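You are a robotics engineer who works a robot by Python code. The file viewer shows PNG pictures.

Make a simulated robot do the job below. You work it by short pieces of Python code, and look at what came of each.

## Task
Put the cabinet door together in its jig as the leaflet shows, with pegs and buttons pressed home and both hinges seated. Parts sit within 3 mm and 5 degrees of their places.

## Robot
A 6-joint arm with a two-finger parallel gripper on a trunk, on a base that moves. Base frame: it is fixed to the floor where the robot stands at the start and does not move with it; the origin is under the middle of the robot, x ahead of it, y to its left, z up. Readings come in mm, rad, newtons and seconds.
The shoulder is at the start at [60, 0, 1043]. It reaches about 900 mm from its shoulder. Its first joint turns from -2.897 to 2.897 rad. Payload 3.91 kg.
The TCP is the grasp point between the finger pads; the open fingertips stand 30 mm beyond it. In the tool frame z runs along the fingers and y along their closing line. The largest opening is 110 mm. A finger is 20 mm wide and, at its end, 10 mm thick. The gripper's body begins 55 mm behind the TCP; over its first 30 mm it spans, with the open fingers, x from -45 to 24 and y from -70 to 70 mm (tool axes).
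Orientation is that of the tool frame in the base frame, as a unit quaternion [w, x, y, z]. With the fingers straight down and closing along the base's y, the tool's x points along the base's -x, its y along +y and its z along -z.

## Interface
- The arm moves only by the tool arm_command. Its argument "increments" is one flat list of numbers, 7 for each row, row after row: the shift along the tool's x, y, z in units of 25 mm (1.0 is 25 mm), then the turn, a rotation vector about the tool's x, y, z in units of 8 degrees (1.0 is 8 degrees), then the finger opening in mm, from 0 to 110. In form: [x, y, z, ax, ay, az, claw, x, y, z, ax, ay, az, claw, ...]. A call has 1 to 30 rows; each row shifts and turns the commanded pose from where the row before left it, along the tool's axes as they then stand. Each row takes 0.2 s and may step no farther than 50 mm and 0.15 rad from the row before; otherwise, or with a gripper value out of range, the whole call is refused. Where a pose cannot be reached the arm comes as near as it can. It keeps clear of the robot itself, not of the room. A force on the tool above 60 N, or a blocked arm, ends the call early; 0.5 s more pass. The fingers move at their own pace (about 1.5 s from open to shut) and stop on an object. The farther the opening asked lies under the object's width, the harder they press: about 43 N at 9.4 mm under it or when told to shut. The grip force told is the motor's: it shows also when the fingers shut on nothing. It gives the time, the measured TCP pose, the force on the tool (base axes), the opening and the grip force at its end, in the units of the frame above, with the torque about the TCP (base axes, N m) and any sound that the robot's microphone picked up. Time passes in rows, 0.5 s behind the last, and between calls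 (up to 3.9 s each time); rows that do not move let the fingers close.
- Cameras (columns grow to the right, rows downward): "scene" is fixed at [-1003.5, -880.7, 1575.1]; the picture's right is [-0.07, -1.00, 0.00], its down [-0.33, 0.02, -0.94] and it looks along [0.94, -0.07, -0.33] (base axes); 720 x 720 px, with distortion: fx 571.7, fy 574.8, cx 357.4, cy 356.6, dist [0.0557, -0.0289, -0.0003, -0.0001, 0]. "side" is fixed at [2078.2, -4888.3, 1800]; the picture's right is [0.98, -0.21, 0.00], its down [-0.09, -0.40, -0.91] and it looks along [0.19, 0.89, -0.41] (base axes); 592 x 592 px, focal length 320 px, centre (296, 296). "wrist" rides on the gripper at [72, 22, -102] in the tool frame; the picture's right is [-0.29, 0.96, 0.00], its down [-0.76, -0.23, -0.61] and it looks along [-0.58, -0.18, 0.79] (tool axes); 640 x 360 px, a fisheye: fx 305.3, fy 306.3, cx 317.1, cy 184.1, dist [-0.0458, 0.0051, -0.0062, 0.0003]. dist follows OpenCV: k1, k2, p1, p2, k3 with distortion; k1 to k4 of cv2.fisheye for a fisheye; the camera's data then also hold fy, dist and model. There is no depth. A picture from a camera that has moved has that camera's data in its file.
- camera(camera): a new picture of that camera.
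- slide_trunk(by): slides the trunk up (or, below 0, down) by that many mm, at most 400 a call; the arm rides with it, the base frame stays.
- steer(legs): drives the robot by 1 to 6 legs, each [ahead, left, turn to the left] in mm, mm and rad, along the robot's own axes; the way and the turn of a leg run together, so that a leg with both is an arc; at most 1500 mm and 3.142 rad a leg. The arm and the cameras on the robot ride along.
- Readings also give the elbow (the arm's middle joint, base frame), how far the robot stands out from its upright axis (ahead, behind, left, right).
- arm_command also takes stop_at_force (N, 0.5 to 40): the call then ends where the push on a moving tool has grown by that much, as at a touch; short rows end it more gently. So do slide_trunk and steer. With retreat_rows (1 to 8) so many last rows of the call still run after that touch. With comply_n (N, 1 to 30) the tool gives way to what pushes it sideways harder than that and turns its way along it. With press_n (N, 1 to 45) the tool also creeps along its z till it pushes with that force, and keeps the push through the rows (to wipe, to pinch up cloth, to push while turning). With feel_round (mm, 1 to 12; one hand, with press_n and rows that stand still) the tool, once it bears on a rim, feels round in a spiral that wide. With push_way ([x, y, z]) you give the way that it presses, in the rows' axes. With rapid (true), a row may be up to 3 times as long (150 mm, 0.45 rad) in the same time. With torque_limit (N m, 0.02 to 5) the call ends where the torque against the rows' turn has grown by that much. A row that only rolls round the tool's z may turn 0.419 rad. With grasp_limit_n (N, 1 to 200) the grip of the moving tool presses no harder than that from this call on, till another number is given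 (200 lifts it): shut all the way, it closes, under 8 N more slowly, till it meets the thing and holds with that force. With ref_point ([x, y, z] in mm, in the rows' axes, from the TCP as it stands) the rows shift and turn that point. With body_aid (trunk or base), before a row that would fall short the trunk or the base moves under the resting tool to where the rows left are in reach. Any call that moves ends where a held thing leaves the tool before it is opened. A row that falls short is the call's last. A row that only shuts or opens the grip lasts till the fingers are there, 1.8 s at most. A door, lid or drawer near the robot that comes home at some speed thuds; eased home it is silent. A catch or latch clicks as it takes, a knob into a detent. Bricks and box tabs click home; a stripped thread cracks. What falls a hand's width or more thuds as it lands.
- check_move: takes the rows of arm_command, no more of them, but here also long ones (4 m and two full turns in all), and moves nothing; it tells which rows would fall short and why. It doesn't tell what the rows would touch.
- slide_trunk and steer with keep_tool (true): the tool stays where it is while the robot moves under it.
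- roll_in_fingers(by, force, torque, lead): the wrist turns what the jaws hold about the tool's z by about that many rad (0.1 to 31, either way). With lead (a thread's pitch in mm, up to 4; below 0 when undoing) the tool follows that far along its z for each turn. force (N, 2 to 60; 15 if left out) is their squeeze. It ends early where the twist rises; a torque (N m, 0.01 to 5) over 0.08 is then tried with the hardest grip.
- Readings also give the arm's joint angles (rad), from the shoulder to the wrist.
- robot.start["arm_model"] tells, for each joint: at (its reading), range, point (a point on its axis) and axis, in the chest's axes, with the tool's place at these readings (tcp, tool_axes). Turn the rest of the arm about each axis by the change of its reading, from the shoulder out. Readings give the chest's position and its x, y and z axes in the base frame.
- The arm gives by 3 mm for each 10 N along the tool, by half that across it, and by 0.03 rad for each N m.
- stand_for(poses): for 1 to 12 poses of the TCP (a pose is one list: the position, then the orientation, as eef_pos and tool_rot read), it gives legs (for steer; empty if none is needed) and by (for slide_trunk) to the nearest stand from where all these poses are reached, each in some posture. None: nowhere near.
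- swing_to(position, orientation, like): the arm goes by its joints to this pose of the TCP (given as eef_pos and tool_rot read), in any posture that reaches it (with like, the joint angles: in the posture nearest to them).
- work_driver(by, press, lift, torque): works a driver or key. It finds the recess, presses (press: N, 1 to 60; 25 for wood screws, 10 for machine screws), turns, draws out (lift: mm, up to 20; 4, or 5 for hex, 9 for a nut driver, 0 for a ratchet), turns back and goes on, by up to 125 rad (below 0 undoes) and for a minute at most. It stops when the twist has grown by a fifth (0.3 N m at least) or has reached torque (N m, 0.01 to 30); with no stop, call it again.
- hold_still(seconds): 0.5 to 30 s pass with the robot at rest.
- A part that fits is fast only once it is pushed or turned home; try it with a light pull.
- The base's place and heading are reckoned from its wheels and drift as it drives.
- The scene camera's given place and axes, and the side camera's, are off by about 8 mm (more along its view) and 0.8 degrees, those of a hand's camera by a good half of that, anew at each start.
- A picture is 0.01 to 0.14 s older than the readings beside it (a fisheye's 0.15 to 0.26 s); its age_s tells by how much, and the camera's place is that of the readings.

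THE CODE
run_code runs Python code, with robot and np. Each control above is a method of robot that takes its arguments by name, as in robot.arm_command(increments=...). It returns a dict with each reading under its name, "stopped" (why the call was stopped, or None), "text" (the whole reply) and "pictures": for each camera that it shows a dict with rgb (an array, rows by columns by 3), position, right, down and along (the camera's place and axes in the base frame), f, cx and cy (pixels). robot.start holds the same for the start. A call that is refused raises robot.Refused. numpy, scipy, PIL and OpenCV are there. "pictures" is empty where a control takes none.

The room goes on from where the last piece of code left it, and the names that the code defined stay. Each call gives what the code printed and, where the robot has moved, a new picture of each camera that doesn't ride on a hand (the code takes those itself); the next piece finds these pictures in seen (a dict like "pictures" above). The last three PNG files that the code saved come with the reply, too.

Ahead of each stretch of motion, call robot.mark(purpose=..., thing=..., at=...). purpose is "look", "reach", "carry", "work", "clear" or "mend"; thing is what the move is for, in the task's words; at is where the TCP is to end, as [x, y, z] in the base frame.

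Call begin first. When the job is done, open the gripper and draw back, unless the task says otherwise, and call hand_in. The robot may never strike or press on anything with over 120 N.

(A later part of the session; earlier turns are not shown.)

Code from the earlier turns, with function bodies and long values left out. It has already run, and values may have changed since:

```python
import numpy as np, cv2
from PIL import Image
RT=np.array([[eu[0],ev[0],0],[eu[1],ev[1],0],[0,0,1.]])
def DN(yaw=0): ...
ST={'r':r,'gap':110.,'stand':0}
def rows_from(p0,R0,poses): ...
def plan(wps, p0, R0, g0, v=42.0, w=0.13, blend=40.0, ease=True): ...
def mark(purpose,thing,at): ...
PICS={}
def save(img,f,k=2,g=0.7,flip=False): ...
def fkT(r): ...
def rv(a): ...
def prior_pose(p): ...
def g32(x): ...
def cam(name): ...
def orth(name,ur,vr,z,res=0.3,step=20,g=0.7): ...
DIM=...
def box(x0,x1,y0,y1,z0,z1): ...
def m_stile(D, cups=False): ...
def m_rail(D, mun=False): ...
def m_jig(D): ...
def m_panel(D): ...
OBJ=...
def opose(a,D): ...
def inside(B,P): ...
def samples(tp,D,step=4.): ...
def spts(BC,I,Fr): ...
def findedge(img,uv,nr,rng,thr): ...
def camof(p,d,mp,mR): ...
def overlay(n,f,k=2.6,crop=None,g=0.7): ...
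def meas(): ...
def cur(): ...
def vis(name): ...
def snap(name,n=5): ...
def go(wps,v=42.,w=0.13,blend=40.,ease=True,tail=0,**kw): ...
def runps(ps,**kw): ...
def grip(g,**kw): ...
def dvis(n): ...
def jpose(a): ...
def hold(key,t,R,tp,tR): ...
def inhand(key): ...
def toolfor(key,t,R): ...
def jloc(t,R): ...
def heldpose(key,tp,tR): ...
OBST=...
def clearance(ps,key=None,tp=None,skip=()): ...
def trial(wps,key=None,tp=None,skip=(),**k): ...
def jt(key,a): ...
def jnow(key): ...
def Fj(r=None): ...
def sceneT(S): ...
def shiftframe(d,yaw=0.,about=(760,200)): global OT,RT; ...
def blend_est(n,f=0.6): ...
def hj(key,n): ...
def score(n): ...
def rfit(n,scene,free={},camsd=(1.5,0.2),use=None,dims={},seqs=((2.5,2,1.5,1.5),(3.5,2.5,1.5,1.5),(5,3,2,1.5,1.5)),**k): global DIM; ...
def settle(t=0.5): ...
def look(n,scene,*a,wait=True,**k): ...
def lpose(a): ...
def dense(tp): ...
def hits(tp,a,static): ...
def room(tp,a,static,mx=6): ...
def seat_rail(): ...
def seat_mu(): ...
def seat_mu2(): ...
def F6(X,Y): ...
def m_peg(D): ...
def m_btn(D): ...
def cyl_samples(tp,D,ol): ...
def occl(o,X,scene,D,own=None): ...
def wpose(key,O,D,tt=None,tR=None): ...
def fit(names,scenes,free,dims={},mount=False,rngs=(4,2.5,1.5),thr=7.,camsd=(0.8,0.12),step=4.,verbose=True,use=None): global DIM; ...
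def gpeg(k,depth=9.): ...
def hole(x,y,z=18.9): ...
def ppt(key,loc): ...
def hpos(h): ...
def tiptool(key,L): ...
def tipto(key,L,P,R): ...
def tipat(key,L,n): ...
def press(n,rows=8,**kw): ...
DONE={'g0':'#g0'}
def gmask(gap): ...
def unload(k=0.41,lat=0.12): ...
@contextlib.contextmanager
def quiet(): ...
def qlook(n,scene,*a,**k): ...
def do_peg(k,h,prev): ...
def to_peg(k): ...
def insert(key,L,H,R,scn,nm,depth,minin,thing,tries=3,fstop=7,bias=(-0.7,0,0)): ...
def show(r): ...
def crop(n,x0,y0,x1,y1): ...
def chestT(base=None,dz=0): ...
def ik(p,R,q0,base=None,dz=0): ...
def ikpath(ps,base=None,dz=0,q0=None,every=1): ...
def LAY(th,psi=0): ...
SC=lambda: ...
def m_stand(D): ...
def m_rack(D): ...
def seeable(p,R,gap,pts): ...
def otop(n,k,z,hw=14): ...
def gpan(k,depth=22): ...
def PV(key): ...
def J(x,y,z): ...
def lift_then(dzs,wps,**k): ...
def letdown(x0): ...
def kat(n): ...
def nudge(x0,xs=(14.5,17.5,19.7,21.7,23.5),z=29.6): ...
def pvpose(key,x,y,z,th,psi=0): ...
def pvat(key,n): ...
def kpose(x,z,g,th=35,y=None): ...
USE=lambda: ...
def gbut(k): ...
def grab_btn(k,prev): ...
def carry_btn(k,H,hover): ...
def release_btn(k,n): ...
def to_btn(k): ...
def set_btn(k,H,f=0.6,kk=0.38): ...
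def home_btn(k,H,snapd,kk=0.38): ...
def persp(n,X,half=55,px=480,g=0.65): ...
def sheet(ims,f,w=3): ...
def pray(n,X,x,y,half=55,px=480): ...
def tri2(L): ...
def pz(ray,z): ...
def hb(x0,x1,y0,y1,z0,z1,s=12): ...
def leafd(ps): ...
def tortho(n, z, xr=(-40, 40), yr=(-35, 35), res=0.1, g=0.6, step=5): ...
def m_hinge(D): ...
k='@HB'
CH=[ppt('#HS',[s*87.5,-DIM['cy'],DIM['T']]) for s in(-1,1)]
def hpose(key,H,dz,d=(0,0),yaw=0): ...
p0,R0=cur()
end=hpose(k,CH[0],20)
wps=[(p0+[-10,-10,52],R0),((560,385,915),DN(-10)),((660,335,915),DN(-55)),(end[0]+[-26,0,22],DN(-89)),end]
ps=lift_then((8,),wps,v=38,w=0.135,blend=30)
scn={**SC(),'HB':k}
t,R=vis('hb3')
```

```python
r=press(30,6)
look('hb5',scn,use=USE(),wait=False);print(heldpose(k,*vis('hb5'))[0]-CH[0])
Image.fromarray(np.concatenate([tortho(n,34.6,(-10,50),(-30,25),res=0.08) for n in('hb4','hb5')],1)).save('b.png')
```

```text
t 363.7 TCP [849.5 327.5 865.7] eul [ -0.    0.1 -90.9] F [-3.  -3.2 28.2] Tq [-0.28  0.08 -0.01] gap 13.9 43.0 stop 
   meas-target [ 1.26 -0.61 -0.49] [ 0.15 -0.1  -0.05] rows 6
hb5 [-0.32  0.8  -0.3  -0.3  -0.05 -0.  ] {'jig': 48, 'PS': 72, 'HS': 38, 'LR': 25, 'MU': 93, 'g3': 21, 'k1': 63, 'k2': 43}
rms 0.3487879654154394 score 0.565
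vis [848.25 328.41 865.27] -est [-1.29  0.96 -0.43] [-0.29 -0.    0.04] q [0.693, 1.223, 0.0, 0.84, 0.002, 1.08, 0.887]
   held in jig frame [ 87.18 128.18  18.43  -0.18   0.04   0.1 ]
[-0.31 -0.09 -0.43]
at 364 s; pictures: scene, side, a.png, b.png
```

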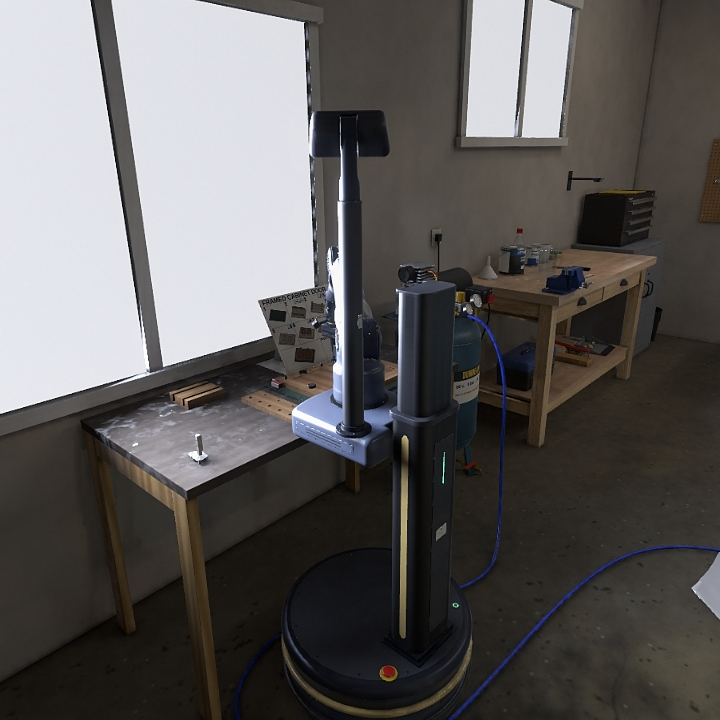

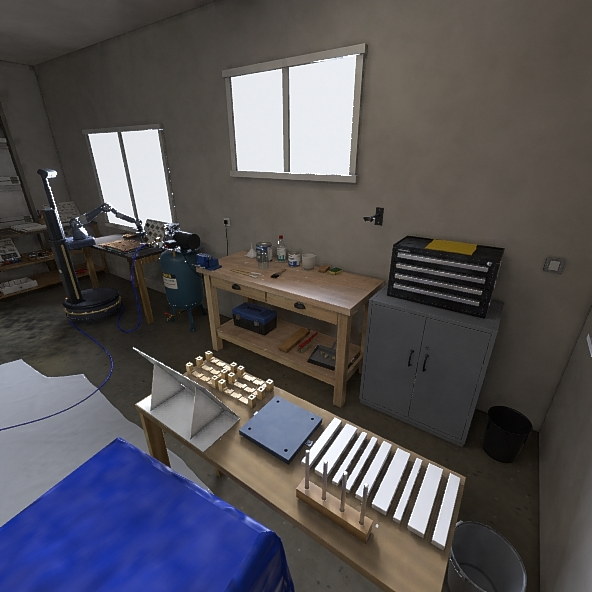

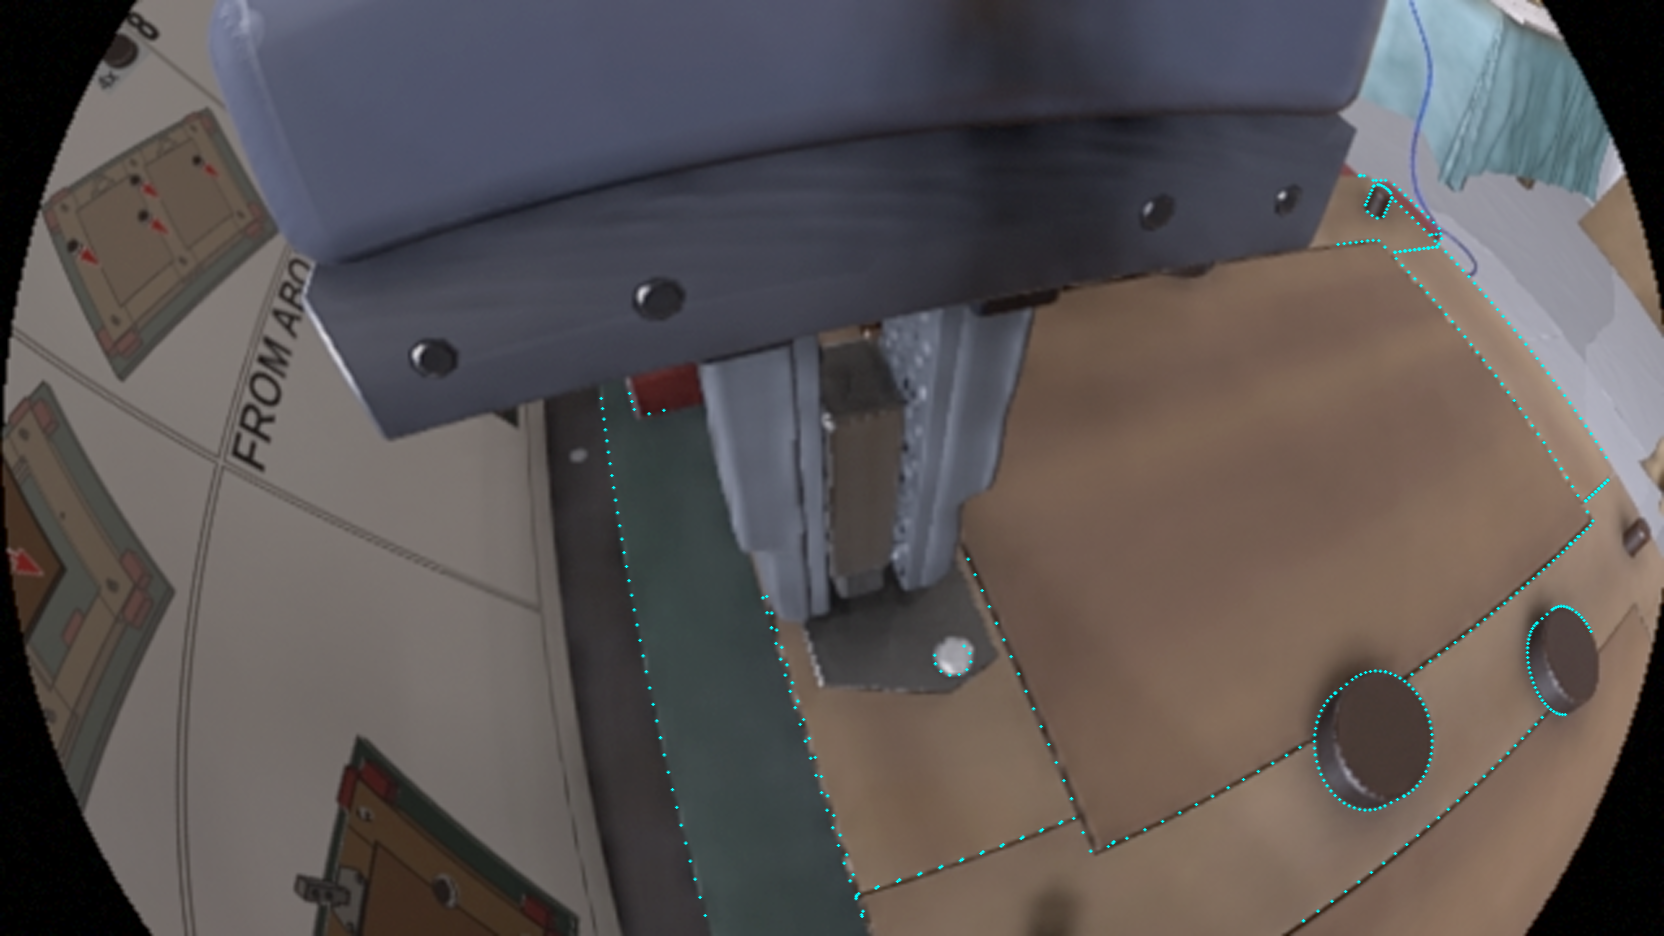

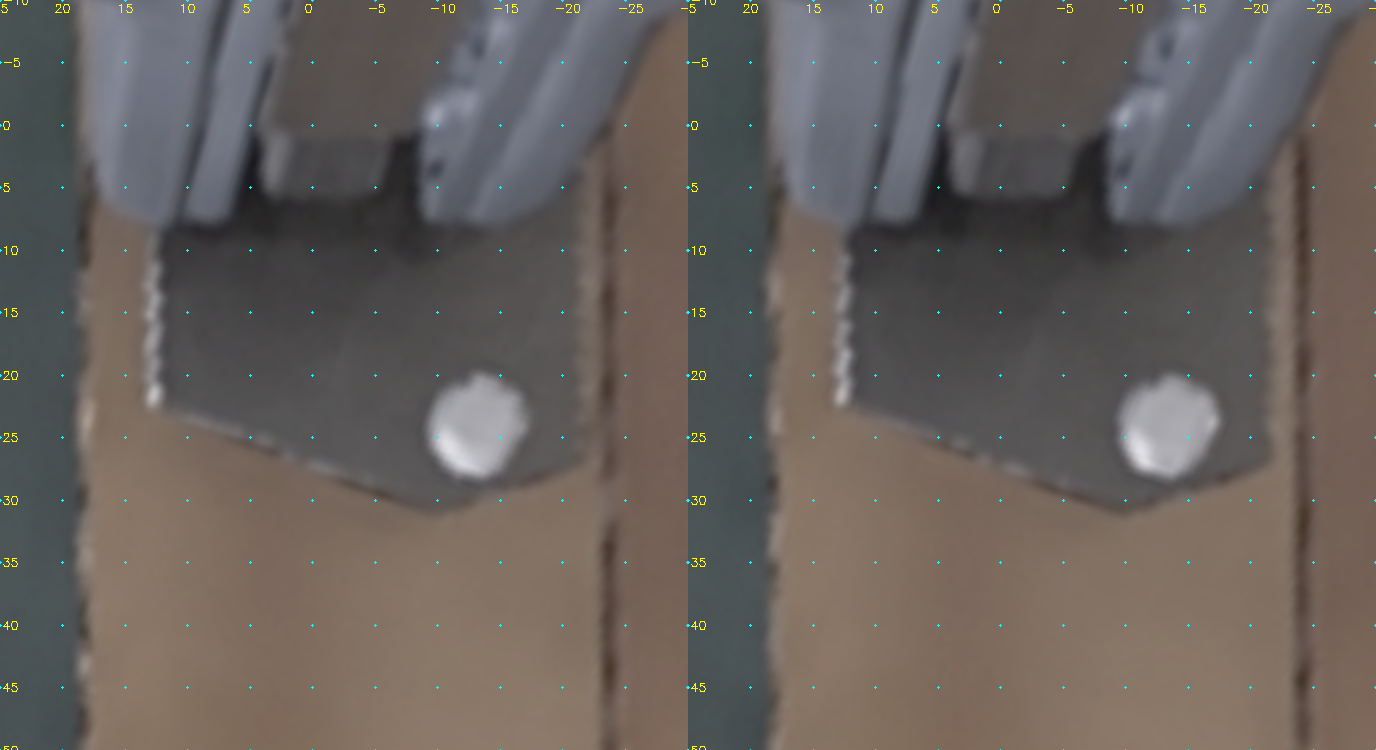

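```python
Fw=RT.T@np.array(ST['r']['ft_force']);p,R=cur();d=np.array([Fw[0]*0.12,Fw[1]*0.12,Fw[2]*0.40+2.4])
runps([(p+d*f,R,0) for f in(0.35,0.65,0.86,1.)])
look('hb6',scn,use=USE(),f=None);print(heldpose(k,*vis('hb6'))[0]-CH[0],ST['r']['mean force'])
```

```text
t 364.7 TCP [849.5 327.5 865.7] eul [  0.    0.  -90.9] F [ 0.  -1.3  0.8] Tq [ 0.01 -0.02  0.01] gap 13.9 43.6 stop 
   meas-target [  1.65  -0.57 -13.25] [ 0.18 -0.04 -0.04] rows 4
hb6 [-0.43  0.9  -0.65 -0.24 -0.03  0.02] {'jig': 45, 'PS': 70, 'HS': 39, 'LR': 25, 'MU': 94, 'g3': 22, 'k1': 63, 'k2': 44}
rms 0.340490533109413 score 0.56
vis [848.22 328.44 865.37] -est [  0.33   0.41 -13.57] [-0.04 -0.04 -0.01] q [0.693, 1.215, 0.0, 0.852, 0.002, 1.075, 0.887]
   held in jig frame [ 87.17 128.18  18.54  -0.22   0.     0.09]
[-0.32 -0.09 -0.32] [0.55, -0.25, 1.63]
at 365 s; pictures: scene, side
```

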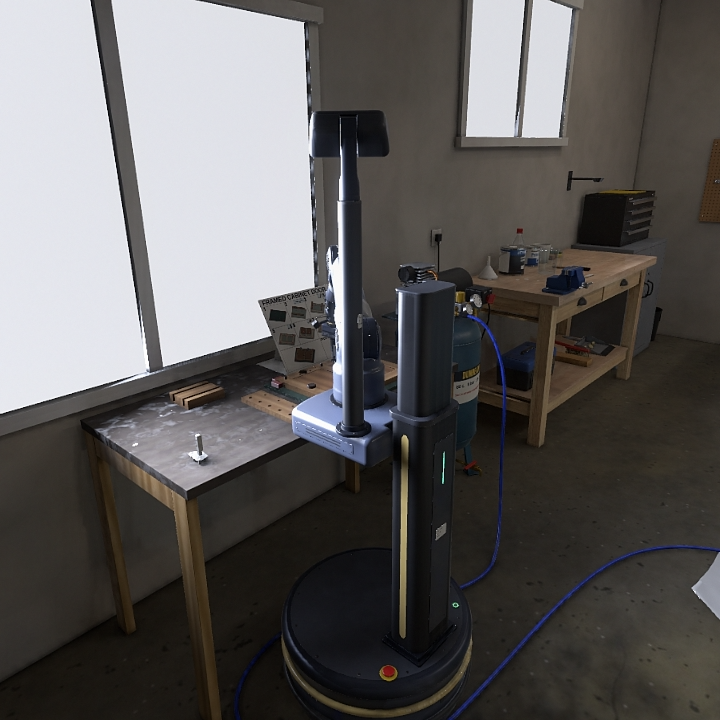

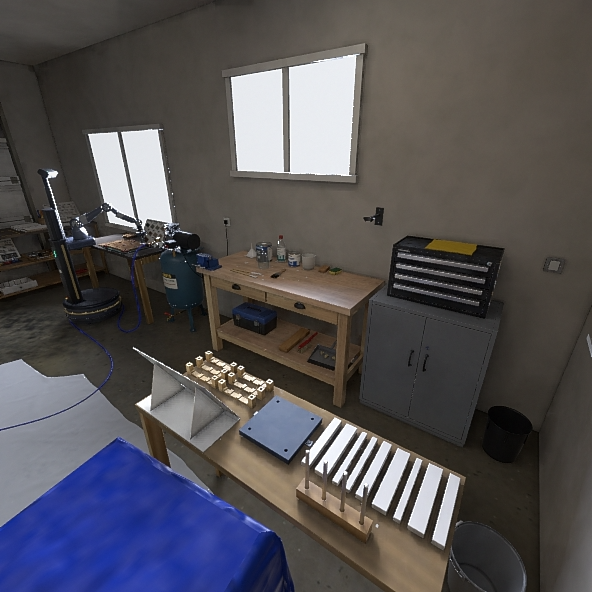

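```python
p,R=cur();runps([(p+[0,0,1.5],R,0),(p+[0,0,2.7],R,0)])
look('hb7',scn,use=USE(),f=None);print(heldpose(k,*vis('hb7'))[0]-CH[0],ST['r']['mean force'])
Image.fromarray(np.concatenate([tortho(n,34.6,(-10,75),(-30,25),res=0.08) for n in('hb6','hb7')],1)).save('b.png')
```

```text
t 366.0 TCP [847.7 327.7 867. ] eul [  0.    0.  -90.9] F [ 0.5 -0.8 -0.2] Tq [0.01 0.01 0.03] gap 13.9 43.6 stop 
   meas-target [-0.52 -0.72 -1.07] [ 0.22 -0.01 -0.03] rows 2
hb7 [-0.12  1.17 -1.02 -0.2  -0.03 -0.01] {'jig': 51, 'PS': 73, 'HS': 32, 'LR': 23, 'MU': 95, 'g3': 21, 'k0': 5, 'k1': 63, 'k2': 46}
rms 0.33122352764476737 score 0.578
vis [847.44 328.6  867.22] -est [-0.77  0.16 -0.86] [ 0.01 -0.01  0.02] q [0.691, 1.211, 0.0, 0.853, 0.002, 1.077, 0.888]
   held in jig frame [ 86.4  128.33  20.38  -0.21  -0.     0.11]
[-1.09  0.07  1.52] [-0.07, -0.25, -0.73]
at 367 s; pictures: scene, side, b.png
```

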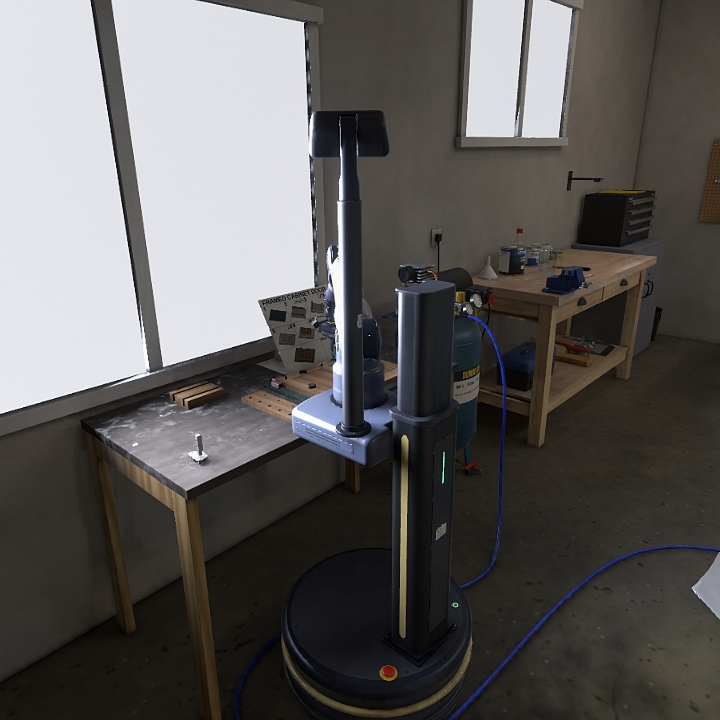

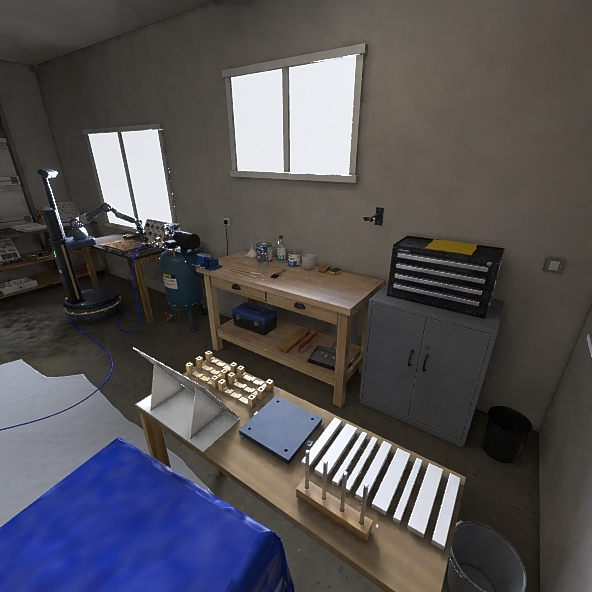

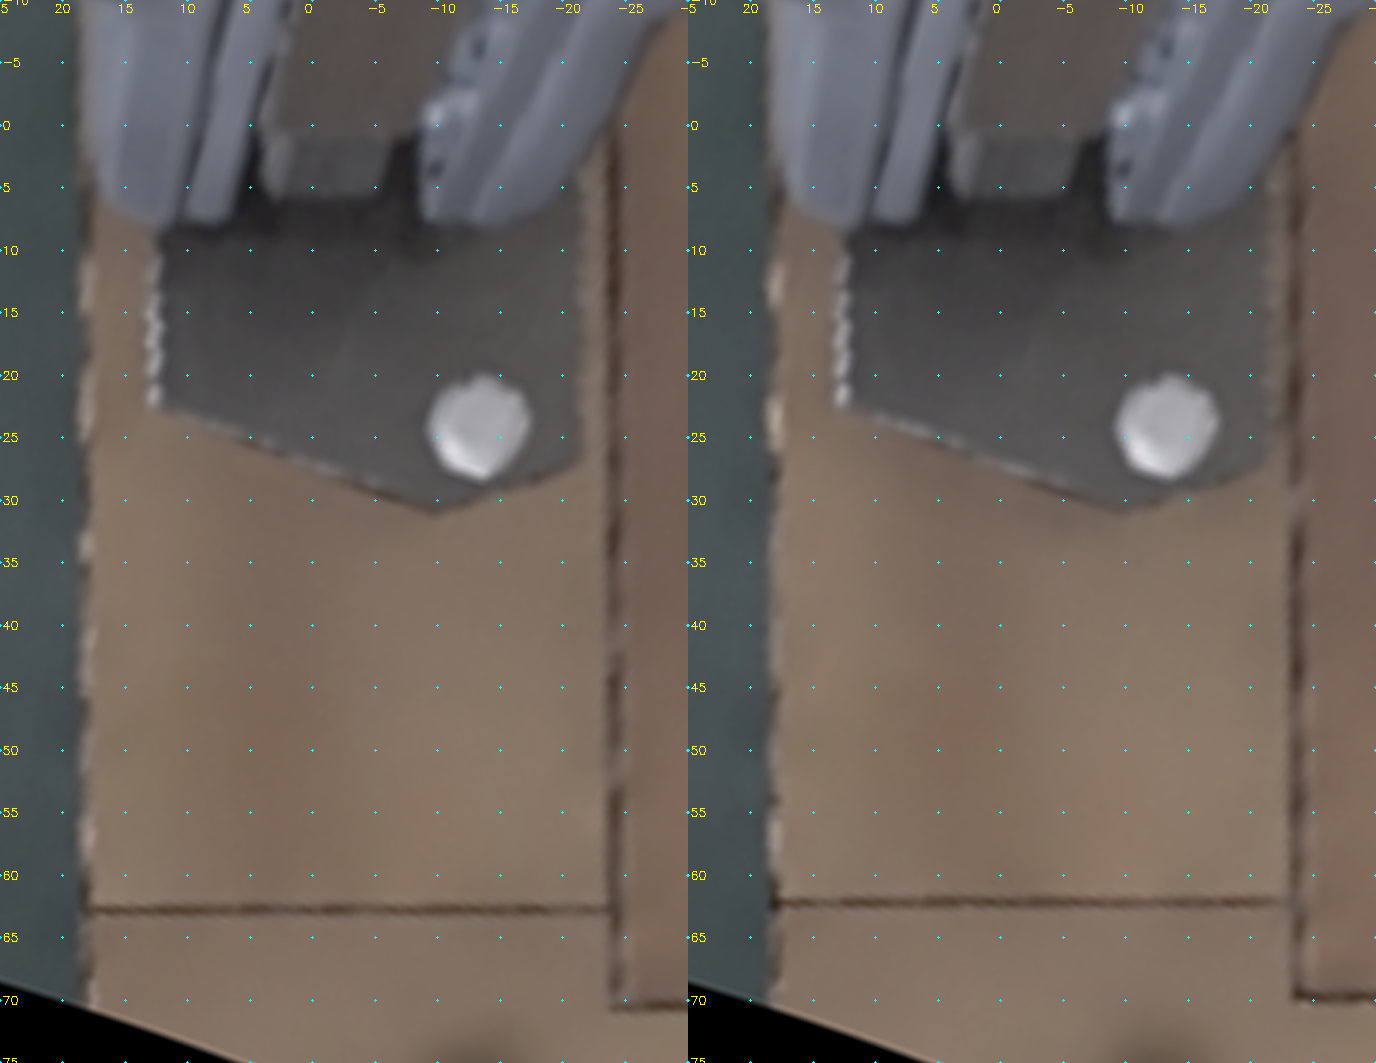

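```python
mark('work','a hinge',hpose(k,CH[0],0)[0])
go([hpose(k,CH[0],15,(-0.8,0))],v=4.5,ease=False,stop_at_force=6)
qlook('hb8',scn,use=USE(),f=None);print(heldpose(k,*vis('hb8'))[0]-CH[0])
r=go([hpose(k,CH[0],13.0,(-0.6,0.1)),hpose(k,CH[0],-2,(-0.6,0.1))],v=2.6,blend=0.3,ease=False,stop_at_force=7)
qlook('hb9',scn,use=USE(),wait=False);d=heldpose(k,*vis('hb9'))[0]-CH[0];print(d)
if d[2]<3:
    r=press(44,8);qlook('hba',scn,use=USE(),wait=False);print(heldpose(k,*vis('hba'))[0]-CH[0])
    Image.fromarray(np.concatenate([tortho(n,34.6,(-10,75),(-30,25),res=0.08) for n in('hb5','hba')],1)).save('b.png')
```

```text
t 367.6 TCP [849.3 326.2 881.7] eul [  0.2   0.3 -91.5] F [ 0.6  0.  -0.1] Tq [-0.01 -0.01 -0.02] gap 13.9 43.0 stop 
   meas-target [ 1.6  -2.14  0.99] [ 0.34 -0.23 -0.55] rows 3
   hb8 rms 0.3333663536393334 score 0.575 vis [848.39 326.87 881.48] -est [ 0.65 -1.52  0.77] [ 0.13 -0.33 -0.42] [-0.27  0.43 -0.12 -0.26 -0.12  0.04]
[ 0.03 -1.44 15.76]
t 370.0 TCP [847.6 328.1 866.3] eul [ -0.5   0.2 -90.9] F [-0.8  1.2  3.3] Tq [-0.06 -0.05 -0.02] gap 13.9 43.1 stop 
   meas-target [-0.32 -0.42  2.59] [0.19 0.45 0.07] rows 8
   hb9 rms 0.32929686688401566 score 0.585 vis [847.81 328.62 865.78] -est [-0.12  0.13  2.07] [0.05 0.45 0.11] [ 0.09  0.42 -1.22 -0.17 -0.03 -0.02]
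[-1.    0.26  0.07]
t 371.8 TCP [848.8 328.4 862. ] eul [ -0.3   0.4 -90.9] F [-6.  -5.9 44.1] Tq [-0.43  0.07  0.  ] gap 13.8 43.2 stop 
   meas-target [ 1.01 -0.18 -3.78] [ 0.33 -0.17 -0.05] rows 8
   hba rms 0.3540822295254494 score 0.543 vis [848.97 328.65 861.96] -est [ 0.15  0.21 -0.04] [-0.26 -0.04 -0.2 ] [-0.12  0.42  0.06 -0.2   0.02 -0.25]
[ 0.27  0.34 -3.76]
at 372 s; pictures: scene, side, a.png, b.png
```

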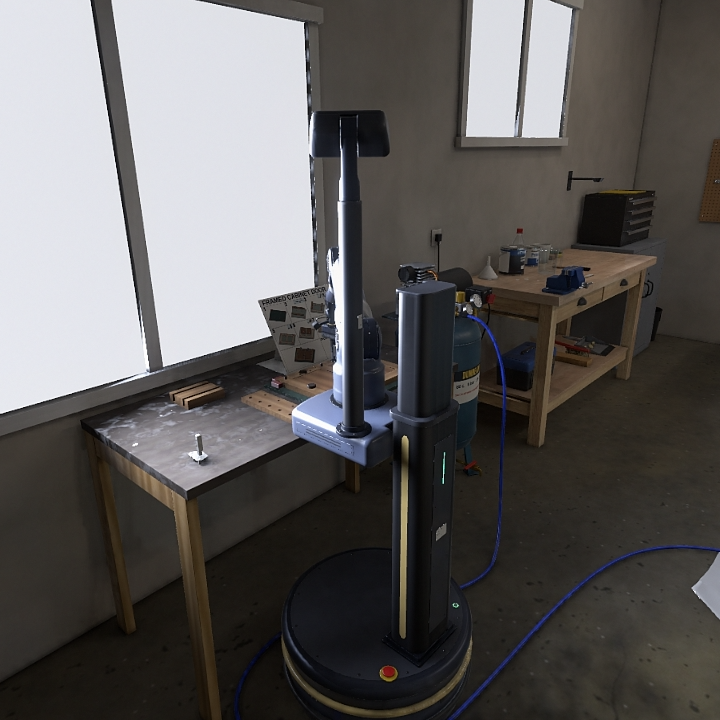

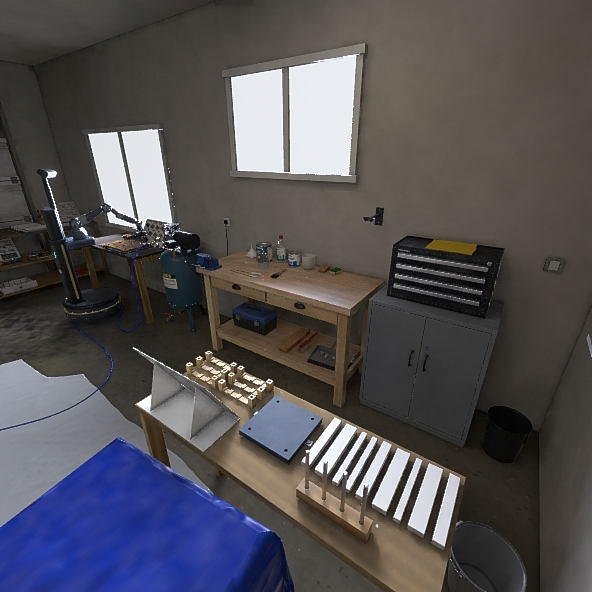

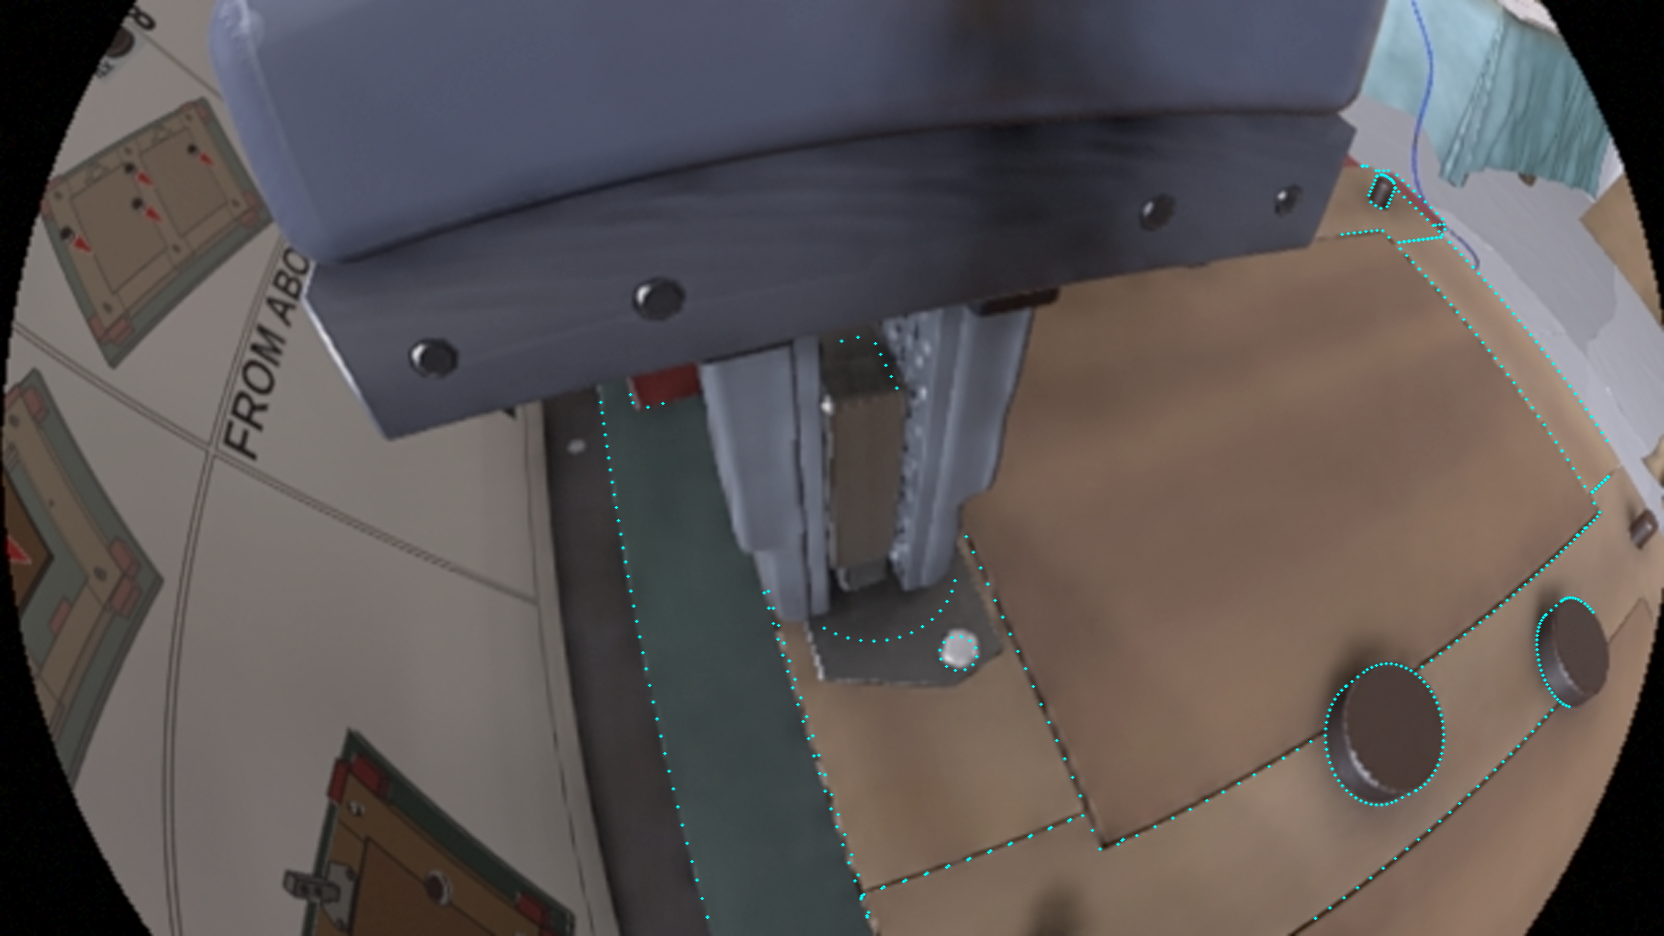

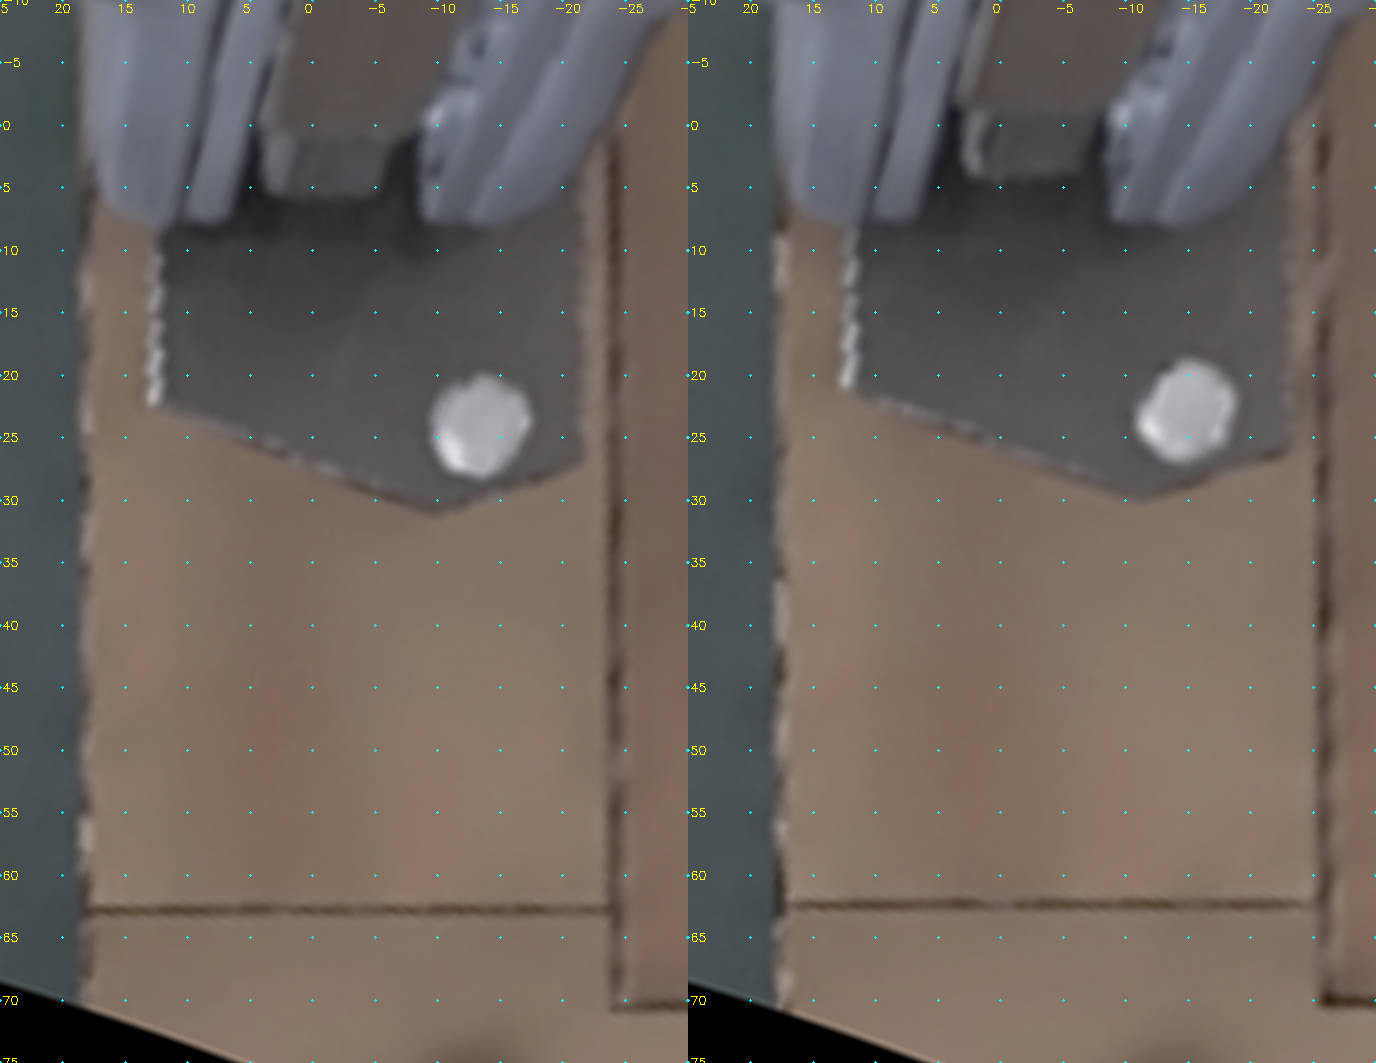

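```python
OBJ['#HB']=[87.1,128.3,DIM['T'],0,0,0]
Fw=RT.T@np.array(ST['r']['ft_force']);p,R=cur();d=np.array([Fw[0]*0.12,Fw[1]*0.12,Fw[2]*0.47])
mark('clear','a hinge',p+[0,0,30])
runps([(p+d*f,R,0) for f in(0.3,0.6,0.85)]+[(p+d,R,40)]*2)
ST['est']=None;p0,R0=cur()
YA=-96.5;RA=DN(YA);aA=np.array([97.8,118.8,846.3]);xA=RA[:,0]
OBST.pop('hingeA',None)
wps=[(p0+[-3,0,22],DN(-91),44),(p0+[-70,-2,50],DN(-91),44),(aA-xA*120+[0,0,58],DN(-96),46),(aA-xA*40+[0,0,30],RA,46),(aA+[0,0,20],RA,46)]
ps=plan(wps,*cur(),40,v=44,blend=30);clearance(ps);print(leafd(ps));ikpath(ps,every=4);print(robot.check_move(increments=rows_from(*cur(),ps))['text'])
snap('hbb');save(PICS['hbb']['rgb'],'a.png',2.6,flip=True,g=0.7)
```

```text
t 373.0 TCP [847.8 327.8 863.2] eul [  0.1   0.3 -90.8] F [0.1 0.9 3. ] Tq [-0.03 -0.06 -0.01] gap 39.6 0.0 stop 
   meas-target [ -0.48  -0.16 -19.49] [ 0.18 -0.36  0.3 ] rows 5
clearance {'pegs': (53, 11), 'rack': (198, 9), 'frame': (14, 0), 'sill': (223, 0), 'window': (236, 0), 'chest': (63, 15), 'armbase': (131, 14), 'leaflet': (56, 0)}
[63, 74, 86, 100, 114, 128, 143, 165, 193, 226, 261, 298, 336, 375, 414, 454, 489, 518, 549, 564]
0 [841. 328. 885.] [0.68 1.17 0.88 0.   1.09 0.9 ] err 0.0 dq 0.05 wrist [ 841.  328. 1090.] elbow [ 661.  108. 1272.]
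4 [681. 288. 912.] [0.48 0.85 1.45 0.   0.84 1.12] err 0.0 dq 0.14 wrist [ 681.  288. 1117.] elbow [ 574.   84. 1364.]
8 [520. 225. 909.] [0.17 0.67 1.86 0.   0.61 1.45] err 0.0 dq 0.1 wrist [ 520.  225. 1114.] elbow [ 491.   58. 1406.]
12 [360. 161. 907.] [-0.31  0.6   2.03 -0.    0.51  1.96] err 0.0 dq 0.14 wrist [ 360.  161. 1112.] elbow [ 401.   30. 1420.]
16 [198. 108. 897.] [-0.81  0.68  1.9  -0.    0.56  2.48] err 0.0 dq 0.11 wrist [ 198.  108. 1102.] elbow [ 307.    2. 1403.]
19 [ 98. 119. 866.] [-0.95  0.88  1.6  -0.    0.65  2.63] err 0.0 dq 0.06 wrist [  98.  119. 1071.] elbow [ 244.   13. 1356.]
every row is in reach
at 373 s; pictures: scene, side, a.png
```

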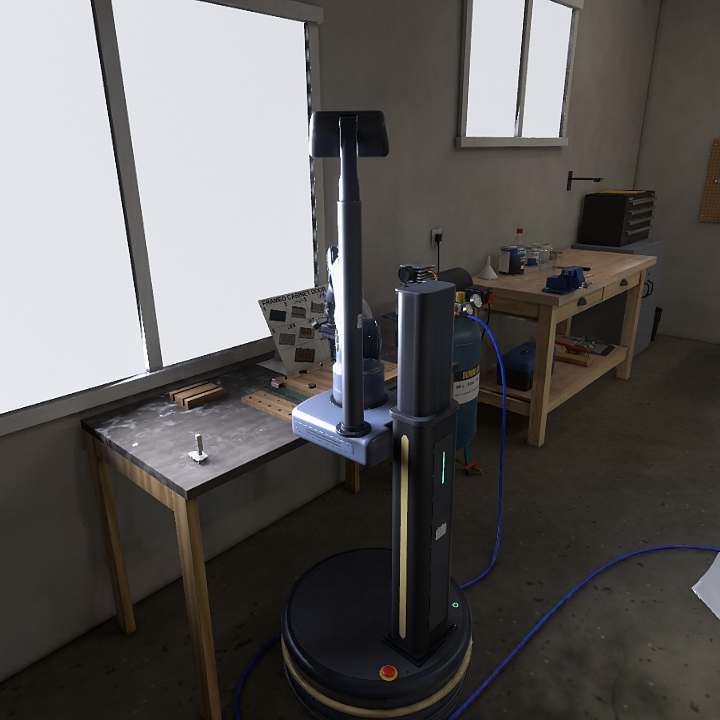

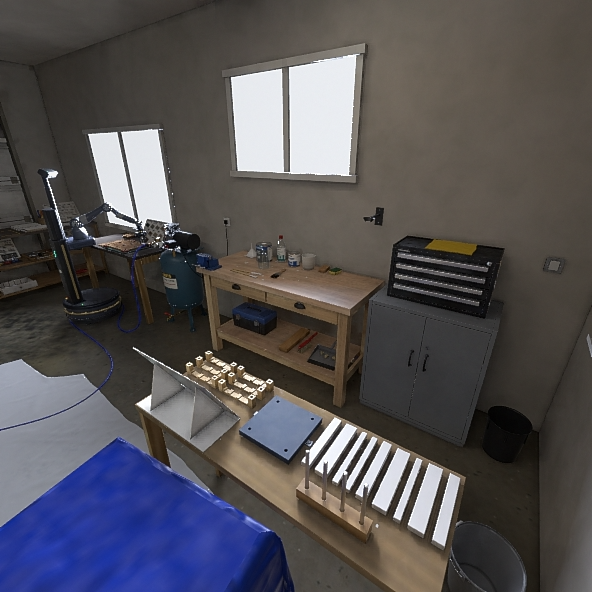

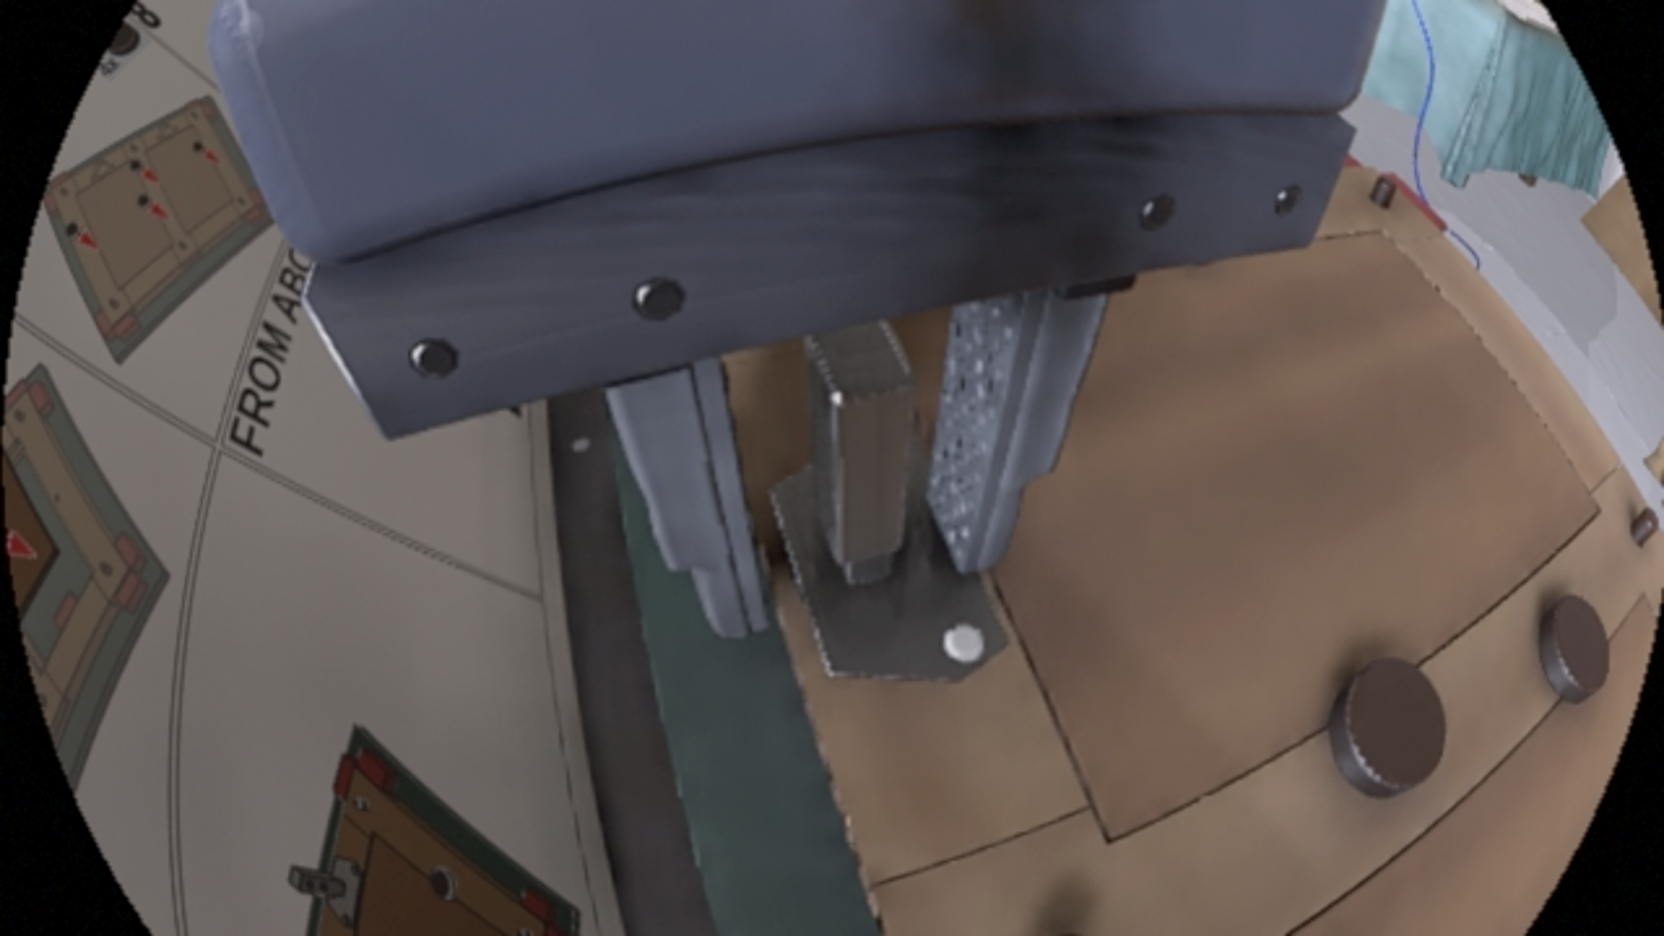

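```python
ST['est']=(p0-[0,0,1.5],R0)
ps=lift_then((6,18),[(p0+[-8,0,30],DN(-91),44),(p0+[-75,-2,52],DN(-91),44),(aA-xA*120+[0,0,58],DN(-96),46),(aA-xA*40+[0,0,30],RA,46),(aA+[0,0,20],RA,46)],v=44,blend=30)
mark('reach','a hinge',aA);runps(ps)
DONE['HB']='#HB';USE=lambda:[x for x in SC() if x not in('Q1','Q2','HA','HB')]
look('ha0',SC(),camsd=(1.5,0.12),use=USE());zt=vis('ha0')[0][2]
Image.fromarray(np.concatenate([tortho('ha0',zt-812.2,(-35,35),(-40,40)),tortho('ha0',zt-868.8,(-17,18),(-15,15),0.05)],1)).save('b.png');print(zt,meas()[0],fkT(ST['r'])[0])
```

```text
t 378.4 TCP [ 97.7 118.2 872. ] eul [ -0.5  -0.1 -96.7] F [-0.3  0.4 -0.9] Tq [ 0.01 -0.03  0.01] gap 45.6 0.0 stop 
   meas-target [-0.14 -0.57  5.7 ] [-0.05  0.47 -0.16] rows 22
ha0 [-0.16  0.98  0.75  0.03 -0.03  0.04] {'PB': 33}
rms 0.18193984885471917 score 0.625
vis [ 97.18 119.   873.09] -est [-0.62  0.2   6.79] [ 0.06  0.57 -0.1 ] q [-0.942, 0.864, 0.0, 1.618, 0.01, 0.649, 2.615]
873.0909445363519 [ 97.66 118.23 871.9 ] [ 97.85 119.33 873.31]
at 379 s; pictures: scene, side, a.png, b.png
```

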